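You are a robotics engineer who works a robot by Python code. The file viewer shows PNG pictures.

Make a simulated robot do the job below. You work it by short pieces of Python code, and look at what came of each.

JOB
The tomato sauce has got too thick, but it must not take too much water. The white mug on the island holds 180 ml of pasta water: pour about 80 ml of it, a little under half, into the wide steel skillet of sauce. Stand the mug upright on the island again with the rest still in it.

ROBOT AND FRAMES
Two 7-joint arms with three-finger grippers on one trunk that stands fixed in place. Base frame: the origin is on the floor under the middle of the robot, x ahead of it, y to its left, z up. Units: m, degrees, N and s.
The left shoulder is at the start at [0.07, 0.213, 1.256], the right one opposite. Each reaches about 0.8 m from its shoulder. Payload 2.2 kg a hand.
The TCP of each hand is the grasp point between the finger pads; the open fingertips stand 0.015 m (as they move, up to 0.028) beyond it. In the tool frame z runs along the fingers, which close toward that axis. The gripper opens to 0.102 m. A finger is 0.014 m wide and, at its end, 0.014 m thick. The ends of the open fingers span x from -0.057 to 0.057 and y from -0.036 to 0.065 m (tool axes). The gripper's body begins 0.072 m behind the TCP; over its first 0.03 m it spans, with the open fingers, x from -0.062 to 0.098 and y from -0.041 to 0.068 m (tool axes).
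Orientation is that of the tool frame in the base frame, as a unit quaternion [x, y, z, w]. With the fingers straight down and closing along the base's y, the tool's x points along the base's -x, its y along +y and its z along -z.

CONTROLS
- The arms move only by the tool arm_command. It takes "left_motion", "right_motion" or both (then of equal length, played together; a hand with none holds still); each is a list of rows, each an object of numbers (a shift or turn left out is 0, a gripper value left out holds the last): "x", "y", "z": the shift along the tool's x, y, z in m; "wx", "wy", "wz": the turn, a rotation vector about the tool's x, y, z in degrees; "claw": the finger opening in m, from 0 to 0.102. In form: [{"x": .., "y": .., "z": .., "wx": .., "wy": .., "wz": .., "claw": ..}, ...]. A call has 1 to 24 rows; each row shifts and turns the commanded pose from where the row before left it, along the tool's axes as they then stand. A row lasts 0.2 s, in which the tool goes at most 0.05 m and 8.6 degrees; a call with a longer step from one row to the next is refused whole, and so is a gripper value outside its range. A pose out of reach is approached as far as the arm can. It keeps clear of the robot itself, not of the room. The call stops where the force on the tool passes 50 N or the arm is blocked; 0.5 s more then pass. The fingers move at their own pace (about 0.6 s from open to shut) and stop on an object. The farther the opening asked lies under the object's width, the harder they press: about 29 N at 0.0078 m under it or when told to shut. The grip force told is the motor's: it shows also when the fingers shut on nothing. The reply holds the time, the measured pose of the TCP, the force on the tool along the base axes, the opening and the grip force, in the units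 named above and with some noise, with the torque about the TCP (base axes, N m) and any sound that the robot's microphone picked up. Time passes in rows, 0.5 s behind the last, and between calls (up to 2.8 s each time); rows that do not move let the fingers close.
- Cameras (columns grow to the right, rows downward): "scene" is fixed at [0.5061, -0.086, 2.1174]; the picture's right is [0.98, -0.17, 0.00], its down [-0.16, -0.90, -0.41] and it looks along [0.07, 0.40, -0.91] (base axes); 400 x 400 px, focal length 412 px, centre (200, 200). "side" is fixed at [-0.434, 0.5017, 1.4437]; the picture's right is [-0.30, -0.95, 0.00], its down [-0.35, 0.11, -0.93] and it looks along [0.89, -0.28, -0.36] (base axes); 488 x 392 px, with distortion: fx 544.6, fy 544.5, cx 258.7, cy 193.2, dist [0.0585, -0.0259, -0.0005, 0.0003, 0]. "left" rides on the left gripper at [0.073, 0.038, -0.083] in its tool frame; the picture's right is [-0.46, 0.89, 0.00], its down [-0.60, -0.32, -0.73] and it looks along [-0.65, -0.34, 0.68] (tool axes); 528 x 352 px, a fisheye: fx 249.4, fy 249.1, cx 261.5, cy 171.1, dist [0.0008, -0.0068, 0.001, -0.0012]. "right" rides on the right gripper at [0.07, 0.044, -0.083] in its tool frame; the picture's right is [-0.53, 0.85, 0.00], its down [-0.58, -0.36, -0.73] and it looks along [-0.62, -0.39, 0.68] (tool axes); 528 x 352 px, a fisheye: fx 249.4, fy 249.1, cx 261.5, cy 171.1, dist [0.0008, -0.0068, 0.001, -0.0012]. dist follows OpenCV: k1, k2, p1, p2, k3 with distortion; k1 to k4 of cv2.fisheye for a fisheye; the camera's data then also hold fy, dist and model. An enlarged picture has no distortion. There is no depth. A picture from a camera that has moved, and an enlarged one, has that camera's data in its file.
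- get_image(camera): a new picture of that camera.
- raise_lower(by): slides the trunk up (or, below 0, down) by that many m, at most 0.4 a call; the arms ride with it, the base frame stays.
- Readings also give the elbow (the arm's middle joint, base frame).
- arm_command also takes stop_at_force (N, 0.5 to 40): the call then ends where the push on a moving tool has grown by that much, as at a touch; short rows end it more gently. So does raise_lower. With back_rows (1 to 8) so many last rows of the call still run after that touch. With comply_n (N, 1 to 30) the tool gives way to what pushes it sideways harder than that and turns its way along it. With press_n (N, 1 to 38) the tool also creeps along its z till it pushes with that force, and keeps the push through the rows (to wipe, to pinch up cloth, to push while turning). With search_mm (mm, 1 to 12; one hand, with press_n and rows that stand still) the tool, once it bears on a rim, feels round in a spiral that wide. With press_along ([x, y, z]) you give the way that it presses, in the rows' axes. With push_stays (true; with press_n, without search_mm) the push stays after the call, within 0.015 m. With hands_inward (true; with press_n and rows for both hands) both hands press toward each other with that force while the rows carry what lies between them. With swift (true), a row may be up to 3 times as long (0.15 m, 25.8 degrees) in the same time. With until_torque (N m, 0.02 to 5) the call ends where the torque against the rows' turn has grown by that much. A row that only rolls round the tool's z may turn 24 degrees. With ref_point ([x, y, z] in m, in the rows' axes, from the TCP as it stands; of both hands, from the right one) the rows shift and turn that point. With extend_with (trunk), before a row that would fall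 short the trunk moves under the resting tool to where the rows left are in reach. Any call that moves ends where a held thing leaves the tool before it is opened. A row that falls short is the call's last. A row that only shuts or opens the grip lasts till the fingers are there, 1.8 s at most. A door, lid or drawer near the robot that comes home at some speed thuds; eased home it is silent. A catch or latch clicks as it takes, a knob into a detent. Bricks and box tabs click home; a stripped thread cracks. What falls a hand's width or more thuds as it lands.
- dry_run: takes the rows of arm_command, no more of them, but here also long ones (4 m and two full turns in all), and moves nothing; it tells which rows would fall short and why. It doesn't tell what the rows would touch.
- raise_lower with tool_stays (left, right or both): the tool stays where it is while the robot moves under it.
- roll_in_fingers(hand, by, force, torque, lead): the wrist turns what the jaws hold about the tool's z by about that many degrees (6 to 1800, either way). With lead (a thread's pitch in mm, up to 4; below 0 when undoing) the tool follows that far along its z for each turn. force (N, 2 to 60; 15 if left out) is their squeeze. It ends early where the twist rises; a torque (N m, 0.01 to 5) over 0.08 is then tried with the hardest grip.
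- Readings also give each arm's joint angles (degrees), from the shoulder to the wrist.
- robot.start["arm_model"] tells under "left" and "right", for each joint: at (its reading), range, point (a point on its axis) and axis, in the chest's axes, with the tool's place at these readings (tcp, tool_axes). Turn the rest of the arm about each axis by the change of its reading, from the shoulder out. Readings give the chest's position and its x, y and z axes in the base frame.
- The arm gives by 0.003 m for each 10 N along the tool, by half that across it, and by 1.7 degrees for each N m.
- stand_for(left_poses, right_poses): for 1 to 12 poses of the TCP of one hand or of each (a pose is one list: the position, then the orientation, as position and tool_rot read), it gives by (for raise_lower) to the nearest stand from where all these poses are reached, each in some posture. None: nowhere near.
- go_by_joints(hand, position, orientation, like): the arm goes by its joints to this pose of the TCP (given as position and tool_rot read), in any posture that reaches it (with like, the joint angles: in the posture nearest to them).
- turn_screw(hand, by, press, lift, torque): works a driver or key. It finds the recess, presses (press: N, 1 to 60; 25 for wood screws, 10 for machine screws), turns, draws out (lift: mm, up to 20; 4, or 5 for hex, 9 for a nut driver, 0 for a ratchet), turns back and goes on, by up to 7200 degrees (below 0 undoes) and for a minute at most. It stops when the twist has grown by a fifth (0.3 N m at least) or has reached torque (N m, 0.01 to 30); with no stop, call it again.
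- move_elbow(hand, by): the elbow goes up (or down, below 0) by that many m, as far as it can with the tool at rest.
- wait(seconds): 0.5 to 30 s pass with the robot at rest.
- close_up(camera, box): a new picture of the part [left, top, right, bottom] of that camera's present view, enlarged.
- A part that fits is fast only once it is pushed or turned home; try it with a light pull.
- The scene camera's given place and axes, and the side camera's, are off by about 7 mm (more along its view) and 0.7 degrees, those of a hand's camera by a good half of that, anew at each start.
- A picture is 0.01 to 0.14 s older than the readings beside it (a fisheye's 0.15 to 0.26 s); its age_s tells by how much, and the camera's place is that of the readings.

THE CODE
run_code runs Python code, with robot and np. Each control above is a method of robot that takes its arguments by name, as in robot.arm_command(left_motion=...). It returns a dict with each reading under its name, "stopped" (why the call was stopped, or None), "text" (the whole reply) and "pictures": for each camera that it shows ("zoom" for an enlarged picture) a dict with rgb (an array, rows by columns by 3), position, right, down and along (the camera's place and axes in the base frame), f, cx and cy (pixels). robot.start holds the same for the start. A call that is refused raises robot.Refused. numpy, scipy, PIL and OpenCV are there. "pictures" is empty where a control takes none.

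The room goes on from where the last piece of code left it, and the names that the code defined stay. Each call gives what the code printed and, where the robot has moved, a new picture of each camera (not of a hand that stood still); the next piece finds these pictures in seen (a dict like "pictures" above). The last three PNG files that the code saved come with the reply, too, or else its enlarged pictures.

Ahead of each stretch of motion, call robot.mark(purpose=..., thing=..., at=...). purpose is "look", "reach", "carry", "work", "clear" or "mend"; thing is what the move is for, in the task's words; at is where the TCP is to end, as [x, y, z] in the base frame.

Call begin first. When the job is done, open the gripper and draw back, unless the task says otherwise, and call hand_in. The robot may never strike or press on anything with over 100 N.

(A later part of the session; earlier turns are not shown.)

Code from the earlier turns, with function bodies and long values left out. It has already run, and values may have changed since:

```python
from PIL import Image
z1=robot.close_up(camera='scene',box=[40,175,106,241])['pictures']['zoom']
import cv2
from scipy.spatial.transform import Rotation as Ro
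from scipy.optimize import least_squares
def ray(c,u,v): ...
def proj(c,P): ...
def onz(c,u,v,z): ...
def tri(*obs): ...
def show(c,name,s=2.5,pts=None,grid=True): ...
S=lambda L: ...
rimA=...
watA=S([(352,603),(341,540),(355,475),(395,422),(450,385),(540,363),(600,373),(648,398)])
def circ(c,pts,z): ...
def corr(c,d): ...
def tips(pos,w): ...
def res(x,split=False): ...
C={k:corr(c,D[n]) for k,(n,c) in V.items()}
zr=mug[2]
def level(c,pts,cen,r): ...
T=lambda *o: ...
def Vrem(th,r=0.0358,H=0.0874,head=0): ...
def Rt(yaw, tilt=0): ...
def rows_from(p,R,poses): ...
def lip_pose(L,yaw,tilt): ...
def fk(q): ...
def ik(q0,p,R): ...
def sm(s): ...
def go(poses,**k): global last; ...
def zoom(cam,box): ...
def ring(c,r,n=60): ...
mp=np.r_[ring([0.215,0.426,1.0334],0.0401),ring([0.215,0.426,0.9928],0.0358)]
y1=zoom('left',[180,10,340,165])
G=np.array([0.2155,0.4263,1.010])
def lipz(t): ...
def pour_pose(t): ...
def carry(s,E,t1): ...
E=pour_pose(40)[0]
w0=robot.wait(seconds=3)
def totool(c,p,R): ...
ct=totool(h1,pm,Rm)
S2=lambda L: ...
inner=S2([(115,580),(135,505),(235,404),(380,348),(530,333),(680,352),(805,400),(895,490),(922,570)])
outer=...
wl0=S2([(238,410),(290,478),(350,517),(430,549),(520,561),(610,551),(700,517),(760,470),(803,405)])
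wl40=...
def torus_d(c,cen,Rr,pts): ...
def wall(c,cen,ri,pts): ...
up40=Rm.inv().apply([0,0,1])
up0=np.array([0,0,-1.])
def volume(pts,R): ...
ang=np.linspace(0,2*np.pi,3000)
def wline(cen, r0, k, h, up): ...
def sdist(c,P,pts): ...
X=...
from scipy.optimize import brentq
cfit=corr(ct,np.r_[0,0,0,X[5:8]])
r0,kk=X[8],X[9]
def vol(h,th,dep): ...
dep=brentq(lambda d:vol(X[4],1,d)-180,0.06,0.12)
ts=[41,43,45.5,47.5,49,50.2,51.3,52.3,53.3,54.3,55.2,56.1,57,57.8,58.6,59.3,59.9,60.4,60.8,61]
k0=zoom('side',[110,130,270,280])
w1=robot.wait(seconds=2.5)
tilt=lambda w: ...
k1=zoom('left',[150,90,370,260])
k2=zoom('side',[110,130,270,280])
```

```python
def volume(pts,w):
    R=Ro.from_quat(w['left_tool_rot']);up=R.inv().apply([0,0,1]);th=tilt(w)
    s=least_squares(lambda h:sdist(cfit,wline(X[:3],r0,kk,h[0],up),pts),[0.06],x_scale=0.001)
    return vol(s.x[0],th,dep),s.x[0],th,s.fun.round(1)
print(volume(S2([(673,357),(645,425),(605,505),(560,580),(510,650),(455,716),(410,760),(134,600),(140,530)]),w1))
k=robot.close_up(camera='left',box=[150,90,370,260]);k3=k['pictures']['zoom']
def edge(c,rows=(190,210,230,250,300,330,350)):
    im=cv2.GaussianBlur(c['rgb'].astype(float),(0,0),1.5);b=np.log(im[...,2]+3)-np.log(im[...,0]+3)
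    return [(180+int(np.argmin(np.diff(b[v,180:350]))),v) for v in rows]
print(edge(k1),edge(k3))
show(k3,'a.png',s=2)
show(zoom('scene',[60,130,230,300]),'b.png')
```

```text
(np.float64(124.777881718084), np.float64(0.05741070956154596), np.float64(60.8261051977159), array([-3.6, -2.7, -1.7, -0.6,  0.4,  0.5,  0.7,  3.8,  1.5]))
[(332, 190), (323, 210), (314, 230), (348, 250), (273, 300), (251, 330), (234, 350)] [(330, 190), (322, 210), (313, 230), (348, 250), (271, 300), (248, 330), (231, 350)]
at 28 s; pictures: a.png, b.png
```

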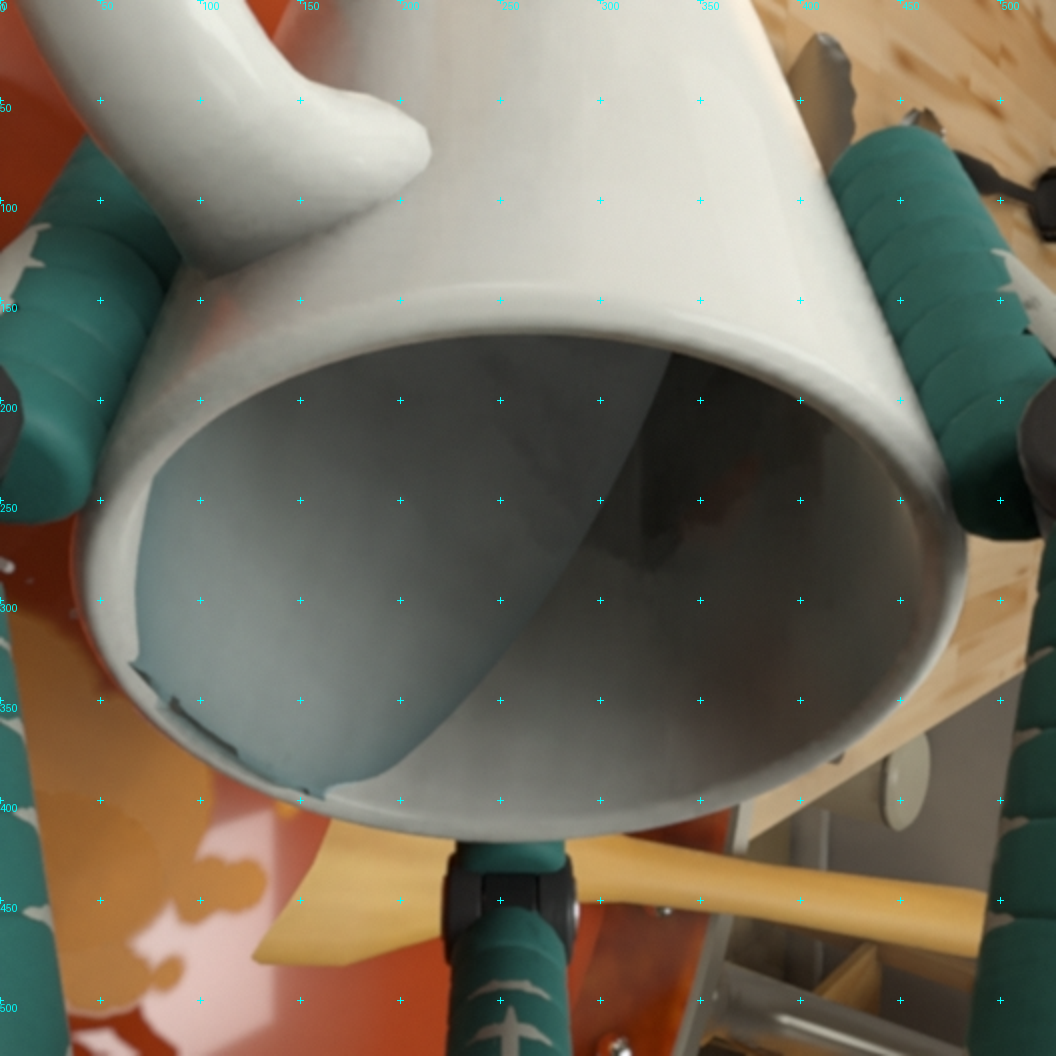

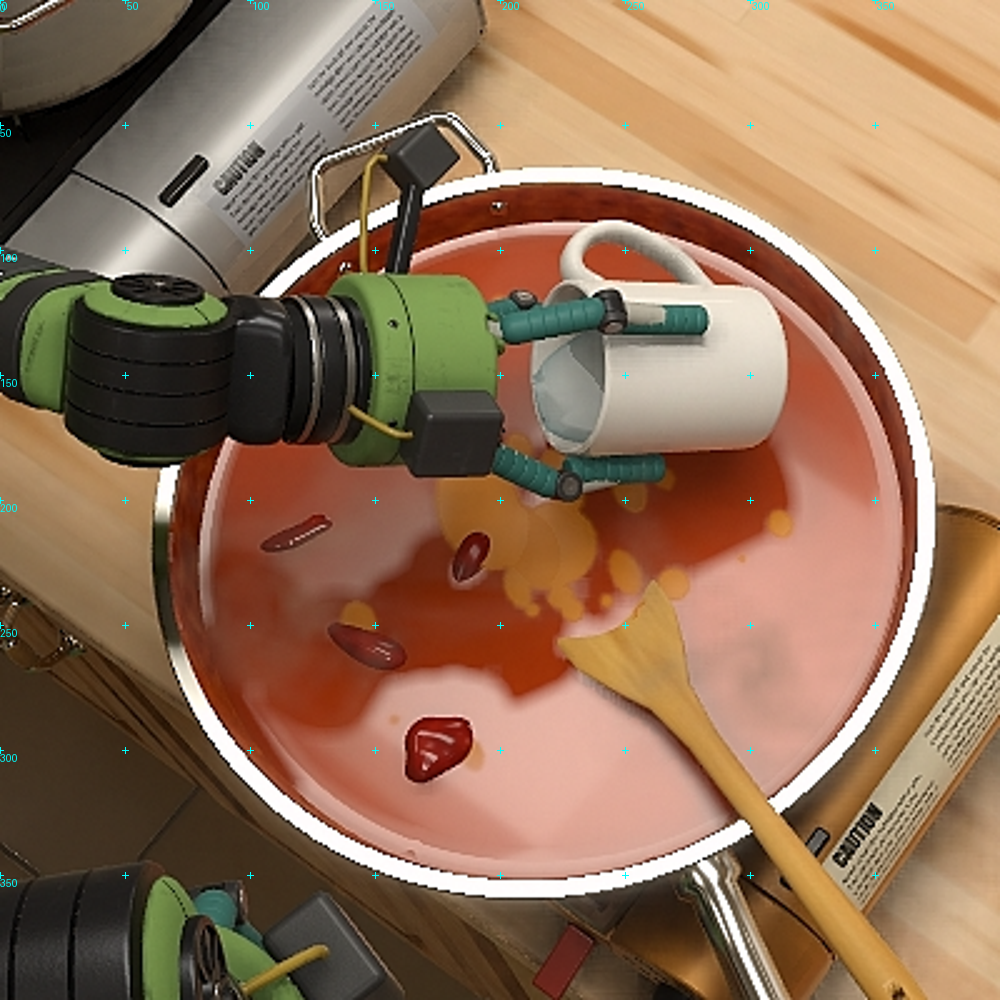

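```python
def readvol(w):
    c=robot.close_up(camera='left',box=[150,90,370,260])['pictures']['zoom']
    vs=[volume(np.array([p],float)+[1.0,0.5],w)[0] for p in edge(c,(190,210,230,300,315,330,350))]
    return float(np.median(vs)),np.round(vs)
v=readvol(w1);print('before',v)
TT=61+(v[0]-100)/6+0.9;TT=float(np.clip(TT,64,65.4));print(TT)
r=go([pour_pose(61+(TT-61)*sm(i/6)) for i in range(1,7)])
w=r
for i in range(10):
    v=readvol(w);print(w['time'],tilt(w),v)
    if v[0]<=102.5:break
    w=robot.wait(seconds=0.5)
robot.mark(purpose='work',thing='tip the white mug back to stop the pour',at=[float(v) for v in pour_pose(40)[0]])
r=go([pour_pose(TT+(40-TT)*sm(i/9)) for i in range(1,10)])
w2=robot.wait(seconds=2.5);print(w2['left_mean force'],w2['left_elbow'])
k4=zoom('left',[150,90,370,260]);show(k4,'a.png',s=2)
show(zoom('scene',[60,130,230,300]),'b.png')
```

```text
before (123.98736753173247, array([132., 129., 128., 124., 123., 121., 120.]))
65.4
time: 31.1
left_position: [0.4876, 0.3768, 1.1151]
left_tool_rot: [0.567, 0.621, 0.399, 0.365]
left_ft_force: [0.6, -0.1, -2.9]
left_wrist_torque: [-0.01, 0.09, 0.0]
left_width: 0.074
left_gripper_force: 28.3
left_joint angles: [-17.9, 63.7, 19.8, 135.5, 28.7, -56.9, -43.9]
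left_elbow: [0.0589, 0.4858, 1.1297]
left joints allow a turn about the tool's z of: [150.0, -230.0]
trunk travel left (down, up): [-0.794, 0.146]
chest position: [0.0007, 0.0012, 1.2559]
chest axes: [[1.0, 0.0, -0.0006], [0.0, 1.0, -0.0004], [0.0006, 0.0004, 1.0]]
31.1 65.48772324410653 (112.77357057457066, array([126., 121., 120., 113., 112., 111., 110.]))
31.8 65.37085995721621 (109.10594598709227, array([117., 117., 114., 109., 109., 108., 105.]))
32.5 65.44195287544548 (106.01001149814056, array([114., 112., 112., 106., 105., 103., 102.]))
33.2 65.44195287544548 (102.09014603632981, array([173., 112., 110., 102., 102., 102., 100.]))
time: 35.5
left_position: [0.4932, 0.3789, 1.1298]
left_tool_rot: [0.633, 0.695, 0.251, 0.232]
left_ft_force: [0.6, -0.1, -3.9]
left_wrist_torque: [0.0, 0.1, -0.01]
left_width: 0.074
left_gripper_force: 28.1
left_joint angles: [-12.0, 105.2, 10.8, 123.4, 70.0, -52.5, -36.0]
left_elbow: [0.1127, 0.5046, 1.3338]
left joints allow a turn about the tool's z of: [170.0, -210.0]
trunk travel left (down, up): [-0.794, 0.146]
chest position: [0.0006, 0.0014, 1.2559]
chest axes: [[1.0, 0.0, -0.0005], [0.0, 1.0, -0.0005], [0.0005, 0.0005, 1.0]]
[0.09, -0.07, -4.03] [0.1134, 0.5046, 1.3338]
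at 38 s; pictures: scene, left, side, a.png, b.png
```

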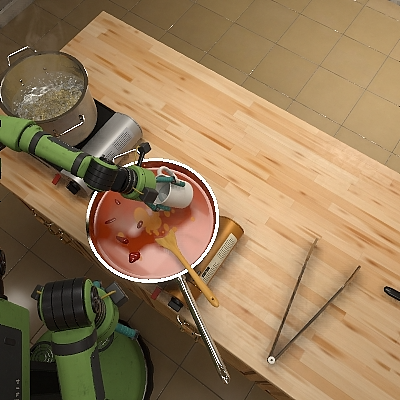

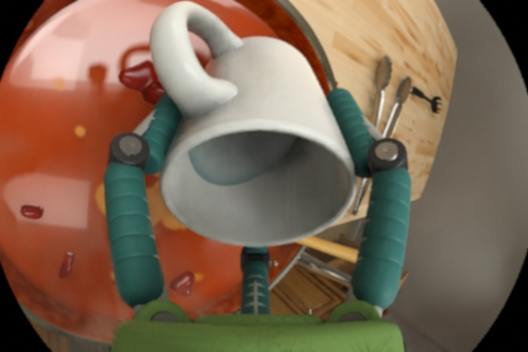

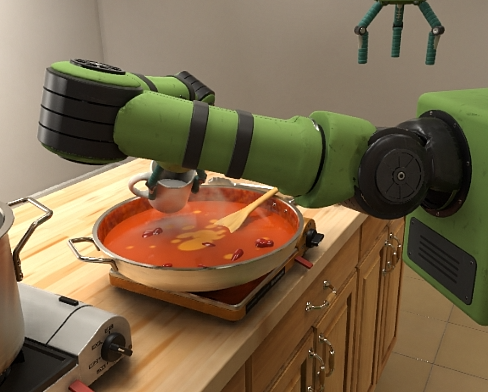

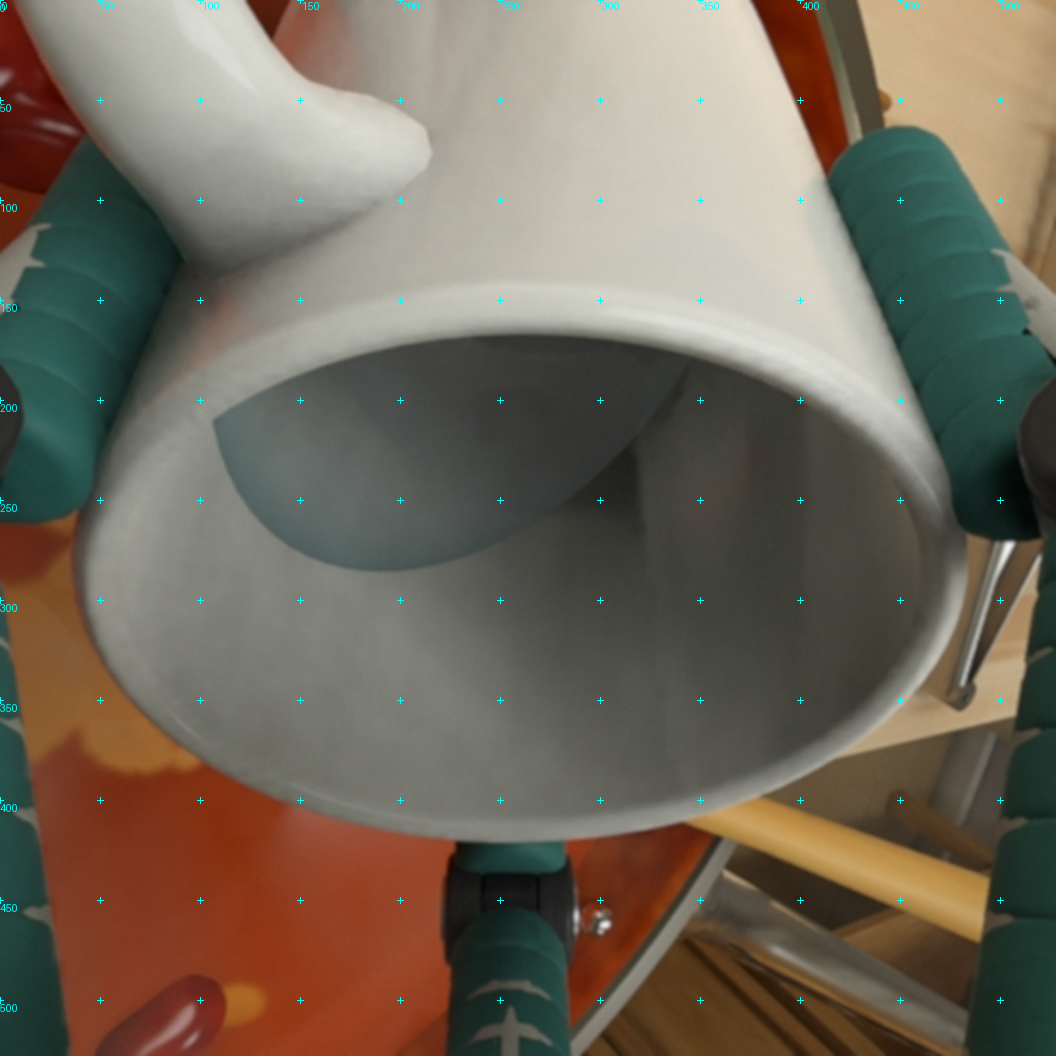

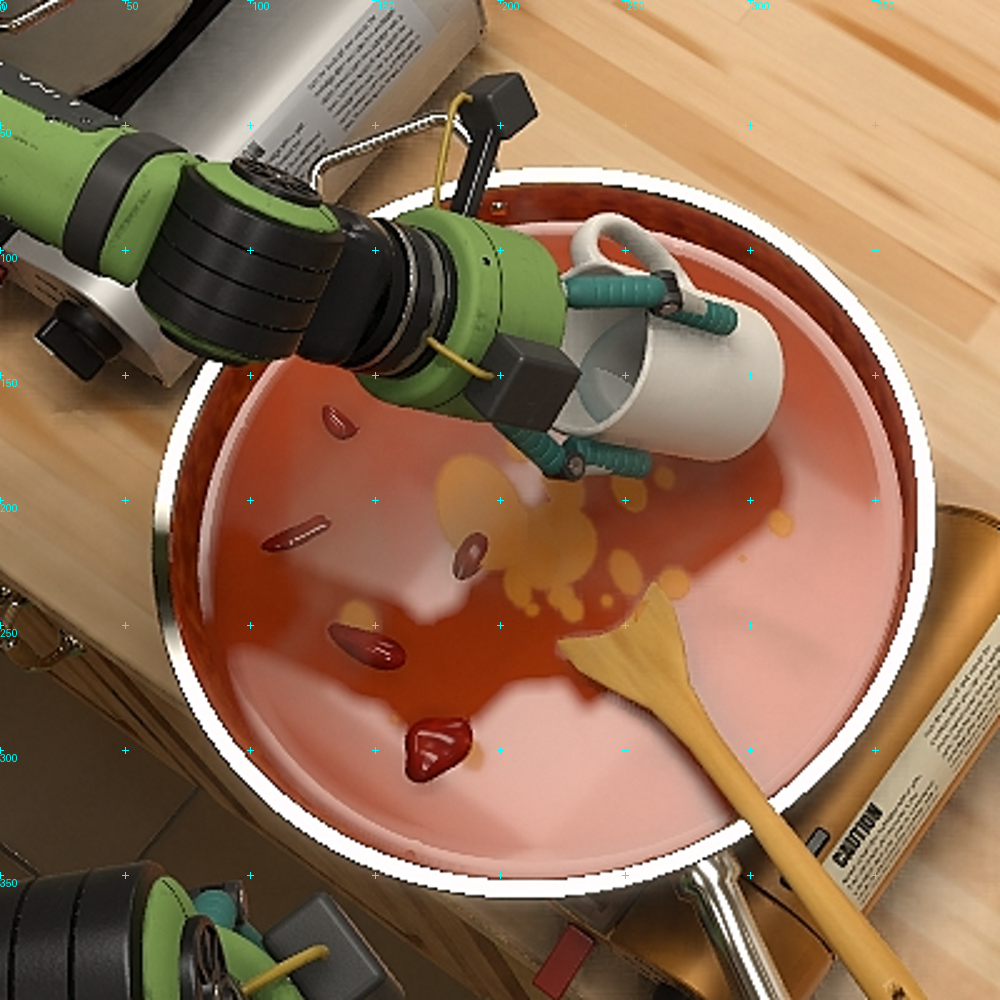

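```python
wlB=S2([(215,428),(232,480),(265,527),(320,562),(385,572),(450,561),(520,533),(580,492),(635,437),(685,368)])
print(volume(wlB,w2));print(volume(wl40,w0))
```

```text
(np.float64(109.58092698520271), np.float64(0.05800429151419734), np.float64(39.96152880567569), array([-0.5, -0.1,  0.2,  0.5,  0.9,  1. , -0.3, -1. , -1. , -1.4]))
(np.float64(183.24901317973251), np.float64(0.038137095559154406), np.float64(40.153855388075684), array([ 0.7,  1.1,  0.4, -0.6, -0.6,  0.6,  0.8,  0.7, -0.3, -2.6, -1.7,  1.8]))
at 38 s; pictures: none, as the robot has not moved
```

```python
def enh(c,name,box,lo_,hi_,s=4):
    im=c['rgb'][box[1]:box[3],box[0]:box[2]].astype(float)
    Image.fromarray(np.clip((im-lo_)/(hi_-lo_)*255,0,255).astype('uint8')).resize(((box[2]-box[0])*s,(box[3]-box[1])*s),Image.BICUBIC).save(name)
enh(y1,'a.png',(75,140,455,490),35,130,3)
enh(z1,'b.png',(95,95,275,265),40,170,6)
wl61=S2([(673,357),(645,425),(605,505),(560,580),(510,650),(455,716),(410,760),(134,600),(140,530)])
U=lambda w:Ro.from_quat(w['left_tool_rot']).inv().apply([0,0,1])
sets=[(wl0,up0),(wl40,up40),(wl61,U(w1)),(wlB,U(w2))]
for kp in(1e-5,0.01,0.05):
    def f(x):
        c=corr(ct,np.r_[0,0,0,x[5:8]]);cen=x[:3];t=x[3];Rr=0.040-t
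        hs=[x[4],x[10],x[11],x[12]];Q=Ro.from_rotvec([x[13],x[14],0])
        return np.r_[(torus_d(c,cen,Rr,np.r_[inner,outer])-t)/0.0002,np.concatenate([sdist(c,wline(cen,x[8],x[9],h,Q.apply(u)),p) for h,(p,u) in zip(hs,sets)]),x[5:8]/0.012,x[9]/kp,x[13:15]/0.008]
    s=least_squares(f,[0,0,-0.0225,0.002,0.04,0,0,0,0.0355,0,0.04,0.058,0.058,0,0],x_scale=0.001);Y=s.x
    rm=Y[8]-Y[9]*(Y[10]+Y[12])/2
    print(Y,s.cost,np.pi*rm*rm*(Y[12]-Y[10])*1e6)
```

```text
[-0.0007 -0.0007 -0.0234  0.0017  0.04   -0.0006 -0.0046 -0.0195  0.0358  0.      0.0379  0.0569  0.0598  0.016  -0.006 ] 37.053776383877036 88.07752014711998
[-0.0003 -0.0016 -0.0235  0.0018  0.0389 -0.001  -0.0059 -0.007   0.0361  0.0242  0.0372  0.0557  0.0582  0.0016  0.0013] 27.35387538510839 80.55377653619601
[-0.     -0.0021 -0.0236  0.0018  0.0385 -0.0012 -0.0064  0.0004  0.0363  0.035   0.037   0.0555  0.0577 -0.0044  0.0047] 23.312719775797625 77.65100976867726
at 38 s; pictures: a.png, b.png
```

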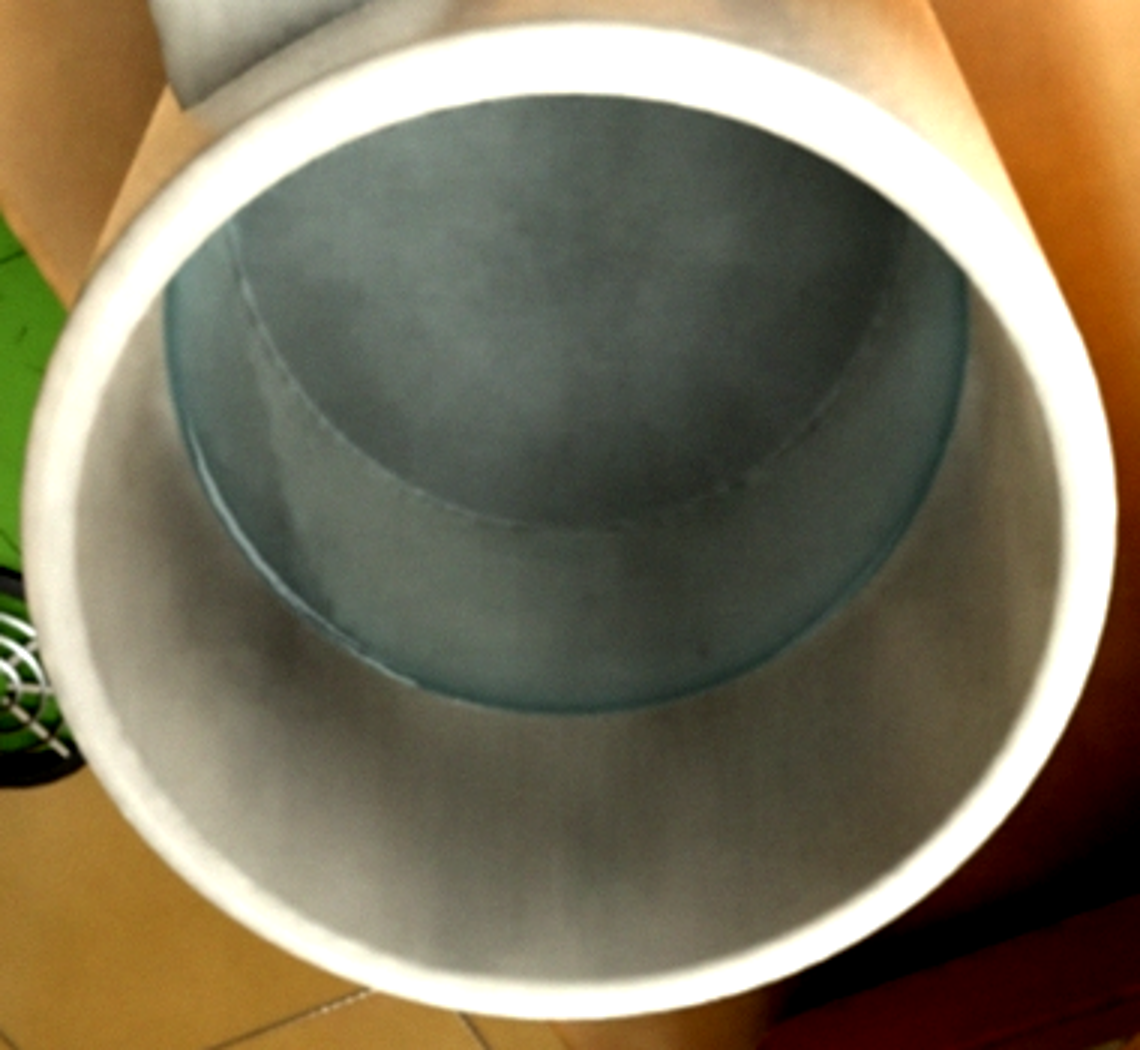

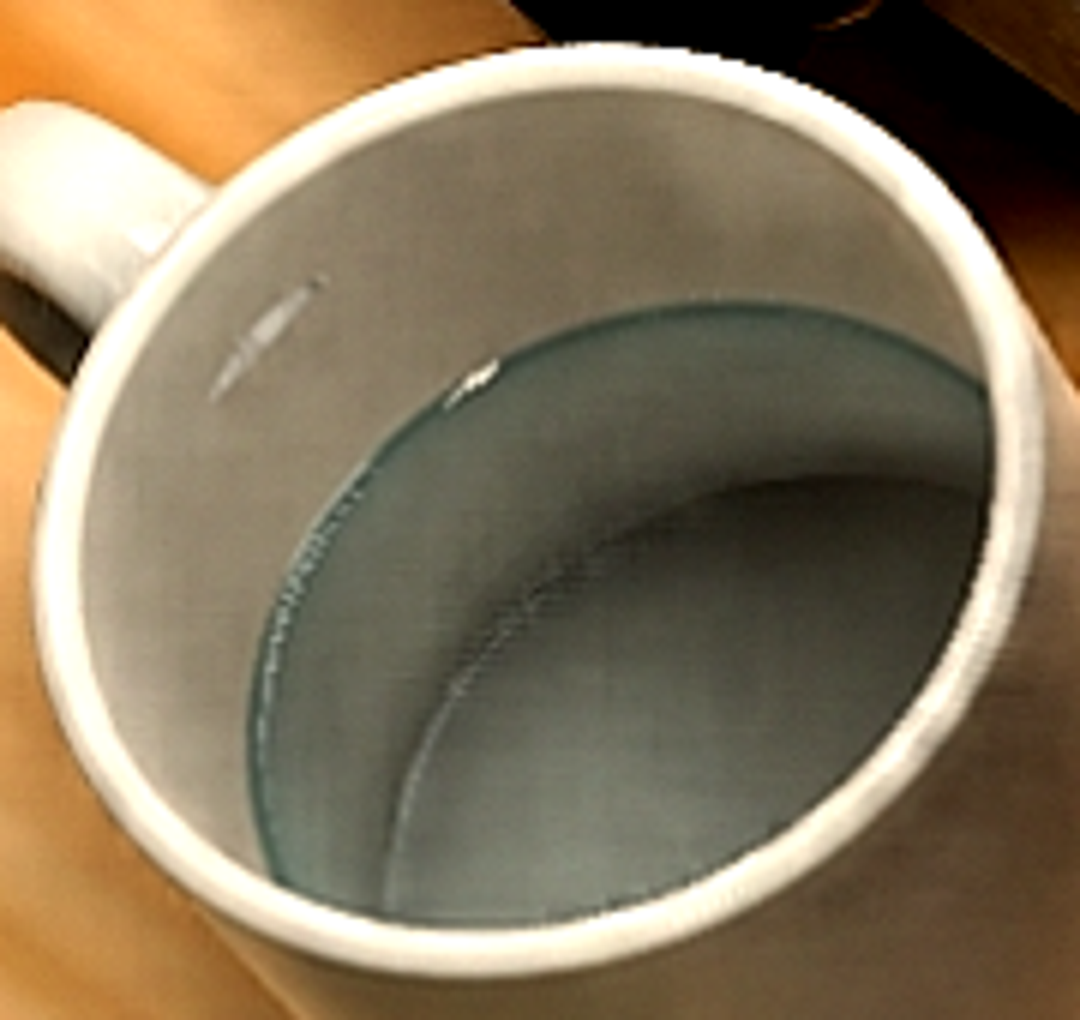

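```python
ps=[carry(i/24,E,40) for i in range(23,-1,-1)]
ps[-1]=(G-[0,0,0.0003],ps[-1][1])
robot.mark(purpose='carry',thing='white mug',at=[float(v) for v in G])
r=go(ps)
show(zoom('side',[100,240,250,392]),'a.png',s=2,pts=mp)
```

```text
time: 43.1
left_position: [0.2172, 0.4267, 1.0104]
left_tool_rot: [0.367, 0.93, -0.001, 0.003]
left_ft_force: [-0.4, -0.1, -3.6]
left_wrist_torque: [-0.02, -0.02, 0.02]
left_width: 0.074
left_gripper_force: 28.4
left_joint angles: [45.6, 122.8, -70.5, 138.7, 90.8, -60.1, -23.3]
left_elbow: [-0.0219, 0.4803, 1.3614]
left joints allow a turn about the tool's z of: [150.0, -190.0]
trunk travel left (down, up): [-0.794, 0.146]
chest position: [0.0002, 0.0013, 1.2562]
chest axes: [[1.0, 0.0, -0.0002], [0.0, 1.0, -0.0004], [0.0002, 0.0004, 1.0]]
at 43 s; pictures: scene, left, side, a.png
```

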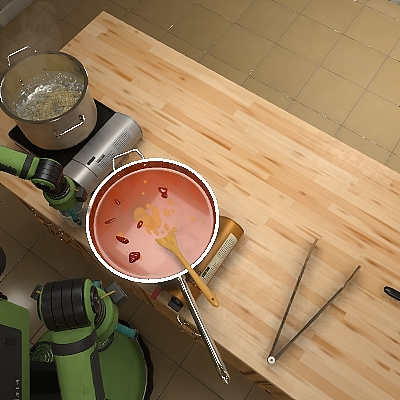

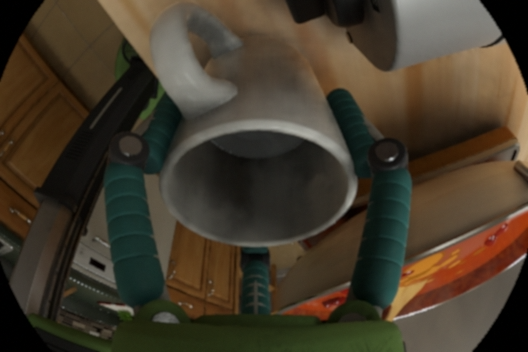

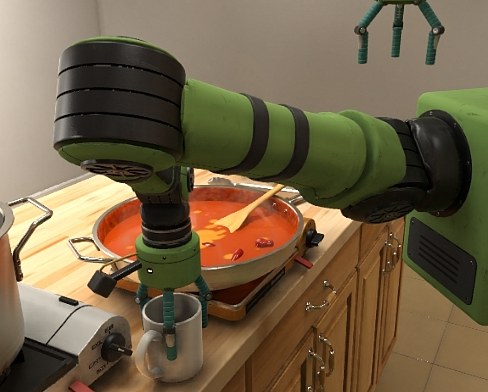

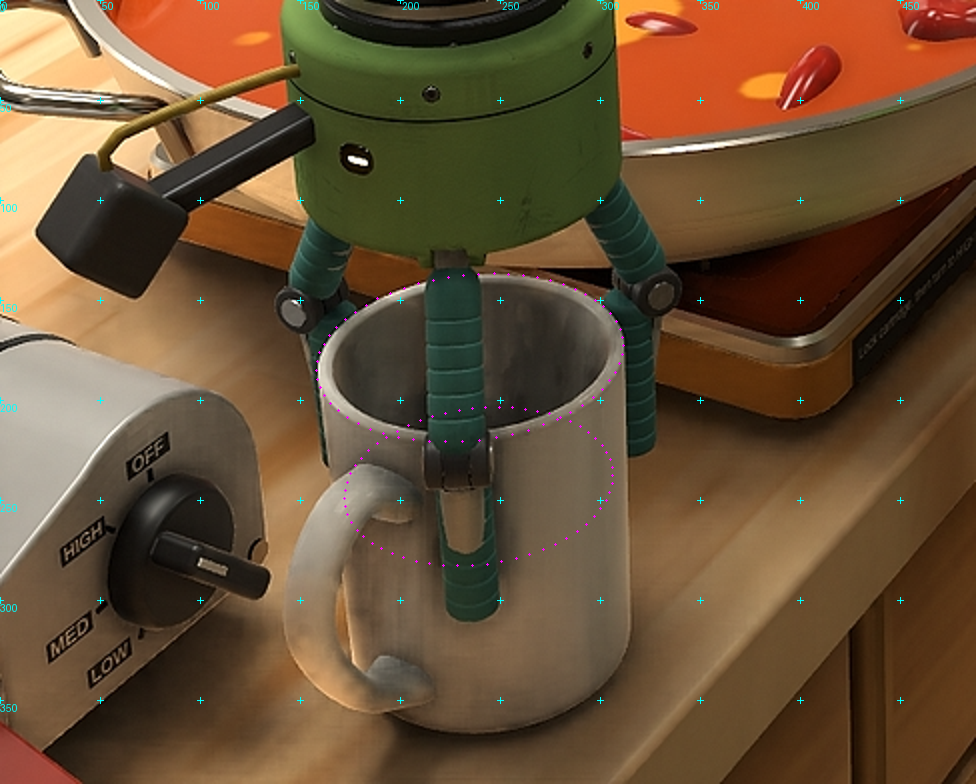

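```python
G2=G-[0,0,0.0018]
r=go([(G2,Rt(-43))])
if r['left_ft_force'][2]>-2.2:
    up=np.array([0.2155,0.4213,1.15])
    robot.mark(purpose='clear',thing='white mug',at=[float(v) for v in up])
    ps=[(G2,Rt(-43),0.1)]+[(np.r_[G2[:2]+(up-G2)[:2]*sm((i-4)/5),G2[2]+(up-G2)[2]*sm(i/9)],Rt(-43)) for i in range(1,10)]
    r=go(ps)
    f1=zoom('scene',[40,175,106,241]);show(f1,'a.png',pts=mp)
    f2=zoom('left',[190,0,330,120]);show(f2,'b.png',s=2,pts=mp)
    show(zoom('side',[0,140,340,392]),'c.png')
```

```text
time: 43.6
left_position: [0.217, 0.4265, 1.0104]
left_tool_rot: [0.367, 0.93, -0.001, 0.003]
left_ft_force: [2.5, -0.9, -0.7]
left_wrist_torque: [-0.05, -0.02, -0.01]
left_width: 0.074
left_gripper_force: 28.9
left_joint angles: [45.6, 122.9, -70.6, 138.7, 90.8, -60.0, -23.5]
left_elbow: [-0.0219, 0.4803, 1.3614]
left joints allow a turn about the tool's z of: [150.0, -190.0]
trunk travel left (down, up): [-0.794, 0.146]
chest position: [0.0003, 0.001, 1.2563]
chest axes: [[1.0, 0.0, -0.0003], [0.0, 1.0, -0.0002], [0.0003, 0.0002, 1.0]]
time: 47.4
left_position: [0.2155, 0.4227, 1.1486]
left_tool_rot: [0.367, 0.93, -0.001, 0.003]
left_ft_force: [-0.1, 0.2, -0.2]
left_wrist_torque: [-0.01, 0.0, 0.01]
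left_width: 0.0976
left_gripper_force: 0.1
left_joint angles: [50.8, 132.1, -44.9, 134.7, 117.5, -81.5, -32.3]
left_elbow: [-0.0614, 0.451, 1.3942]
left joints allow a turn about the tool's z of: [150.0, -210.0]
trunk travel left (down, up): [-0.794, 0.146]
chest position: [0.0008, 0.0003, 1.2561]
chest axes: [[1.0, 0.0, 0.0], [0.0, 1.0, -0.0001], [0.0, 0.0001, 1.0]]
at 47 s; pictures: scene, left, side, a.png, b.png, c.png
```

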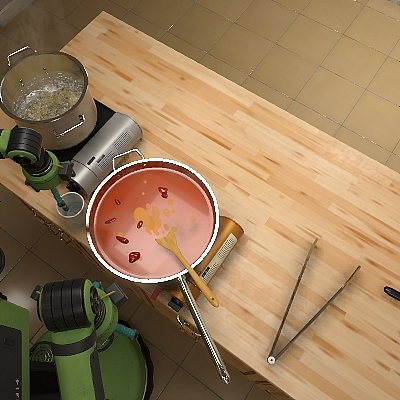

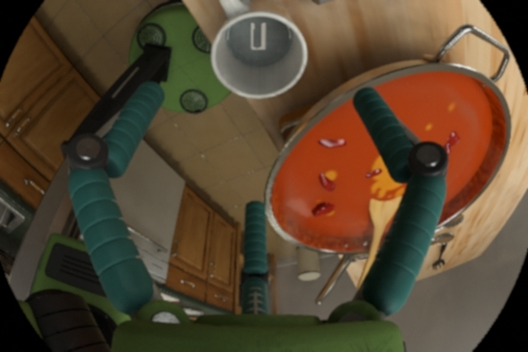

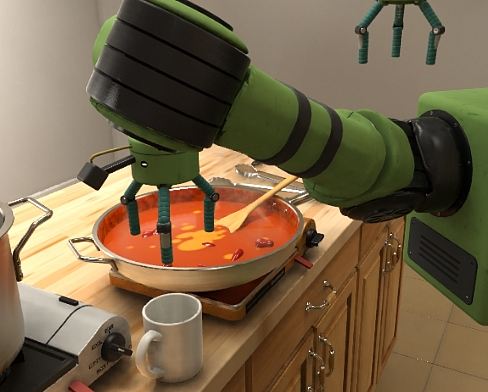

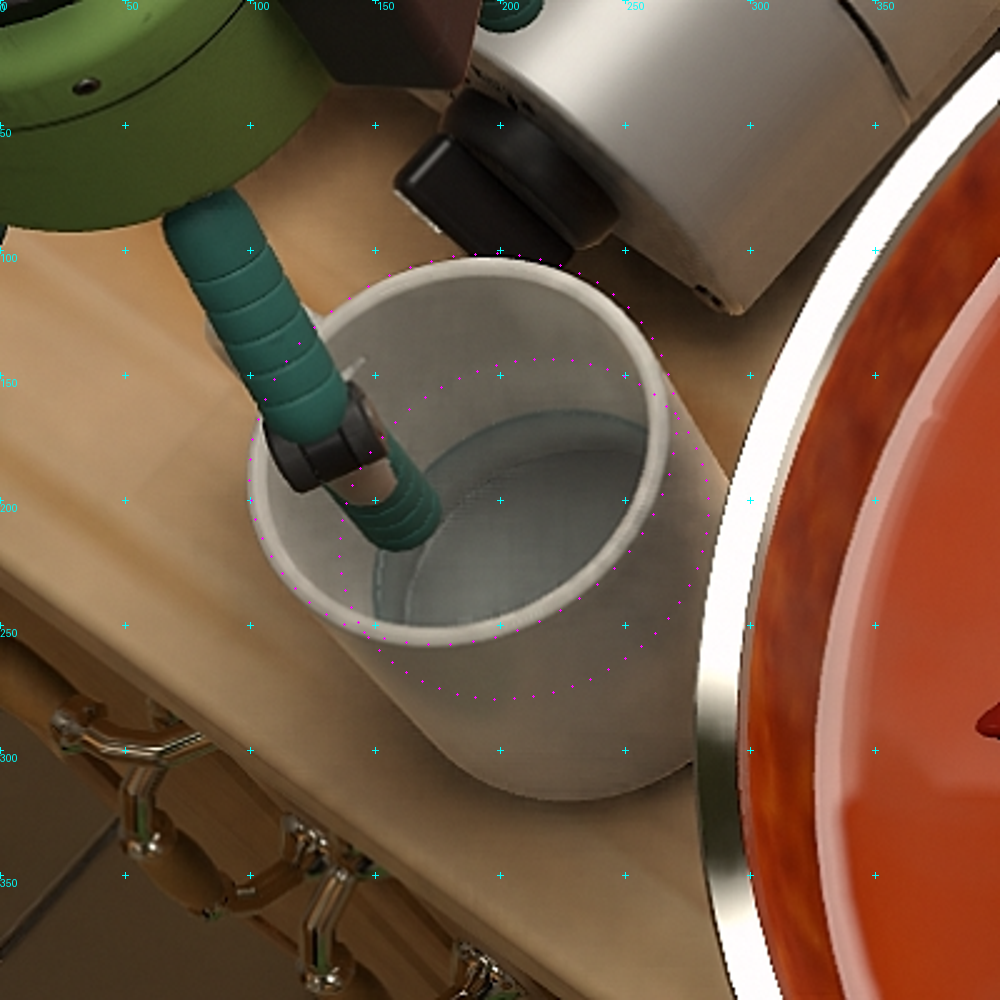

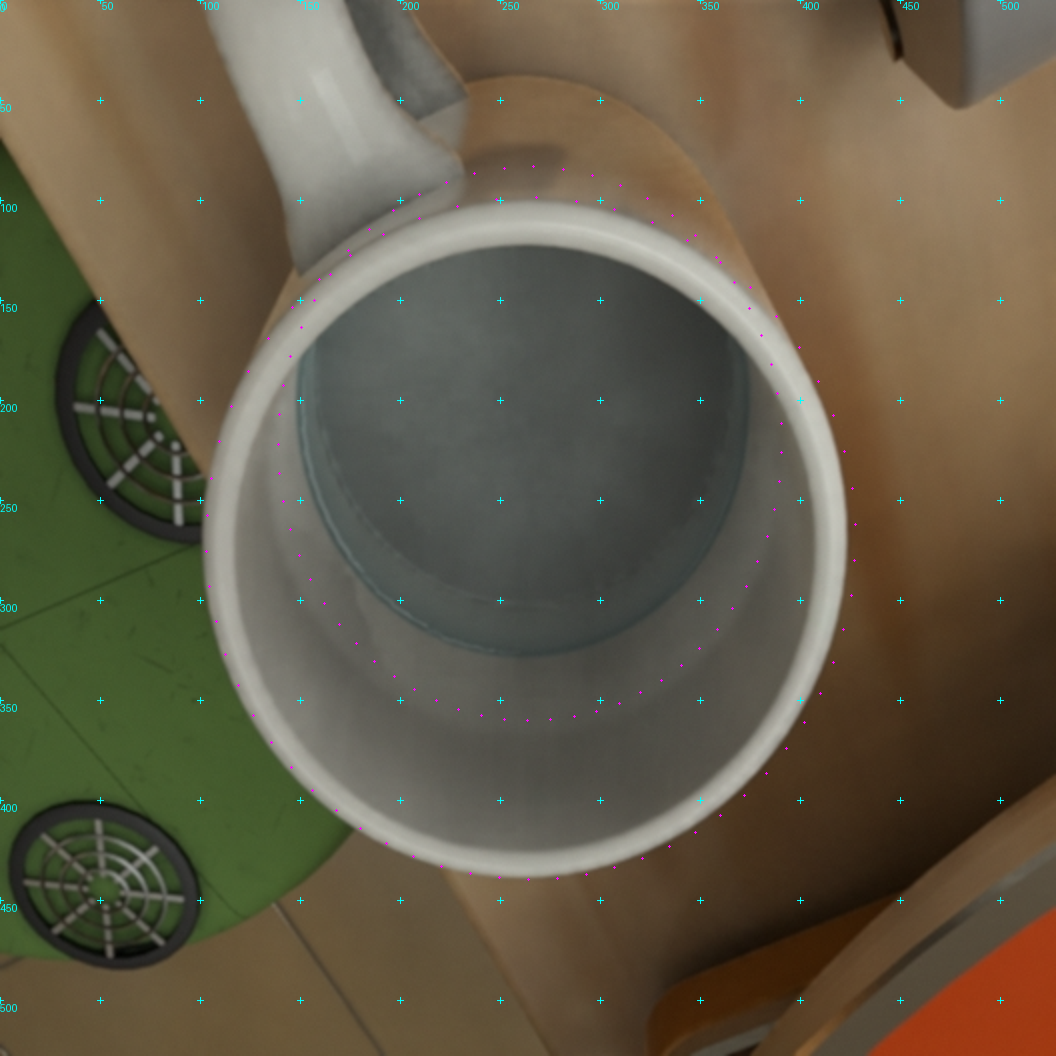

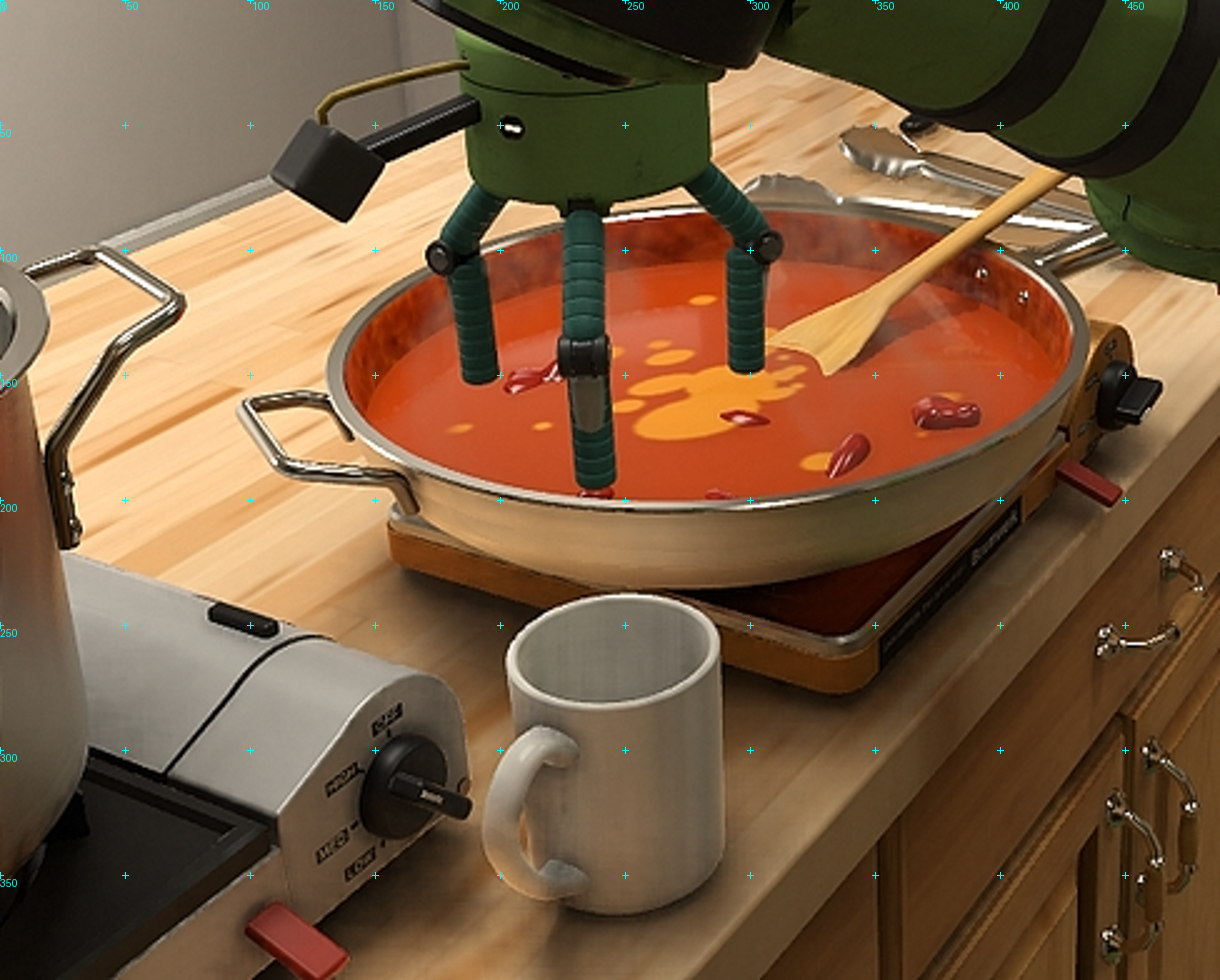

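```python
cenA=circ(C['z1'],rimA,zr)[0][:2];cenF=circ(f1,rimA+np.array([-2,2])/2.5,zr)[0][:2]
watF=S([(375,615),(373,580),(378,550),(430,463),(490,423),(560,409),(610,414),(645,427)])
a=level(C['z1'],watA,cenA,0.0353)[0][0];b=level(f1,watF,cenF,0.0348)[0][0]
print(a,b,(a-b)*np.pi*0.035**2*1e6)
```

```text
0.9932586160347069 0.9724825970679641 79.95549098203252
at 47 s; pictures: none, as the robot has not moved
```

Request:
hand_in()

```text
Handed in.
```

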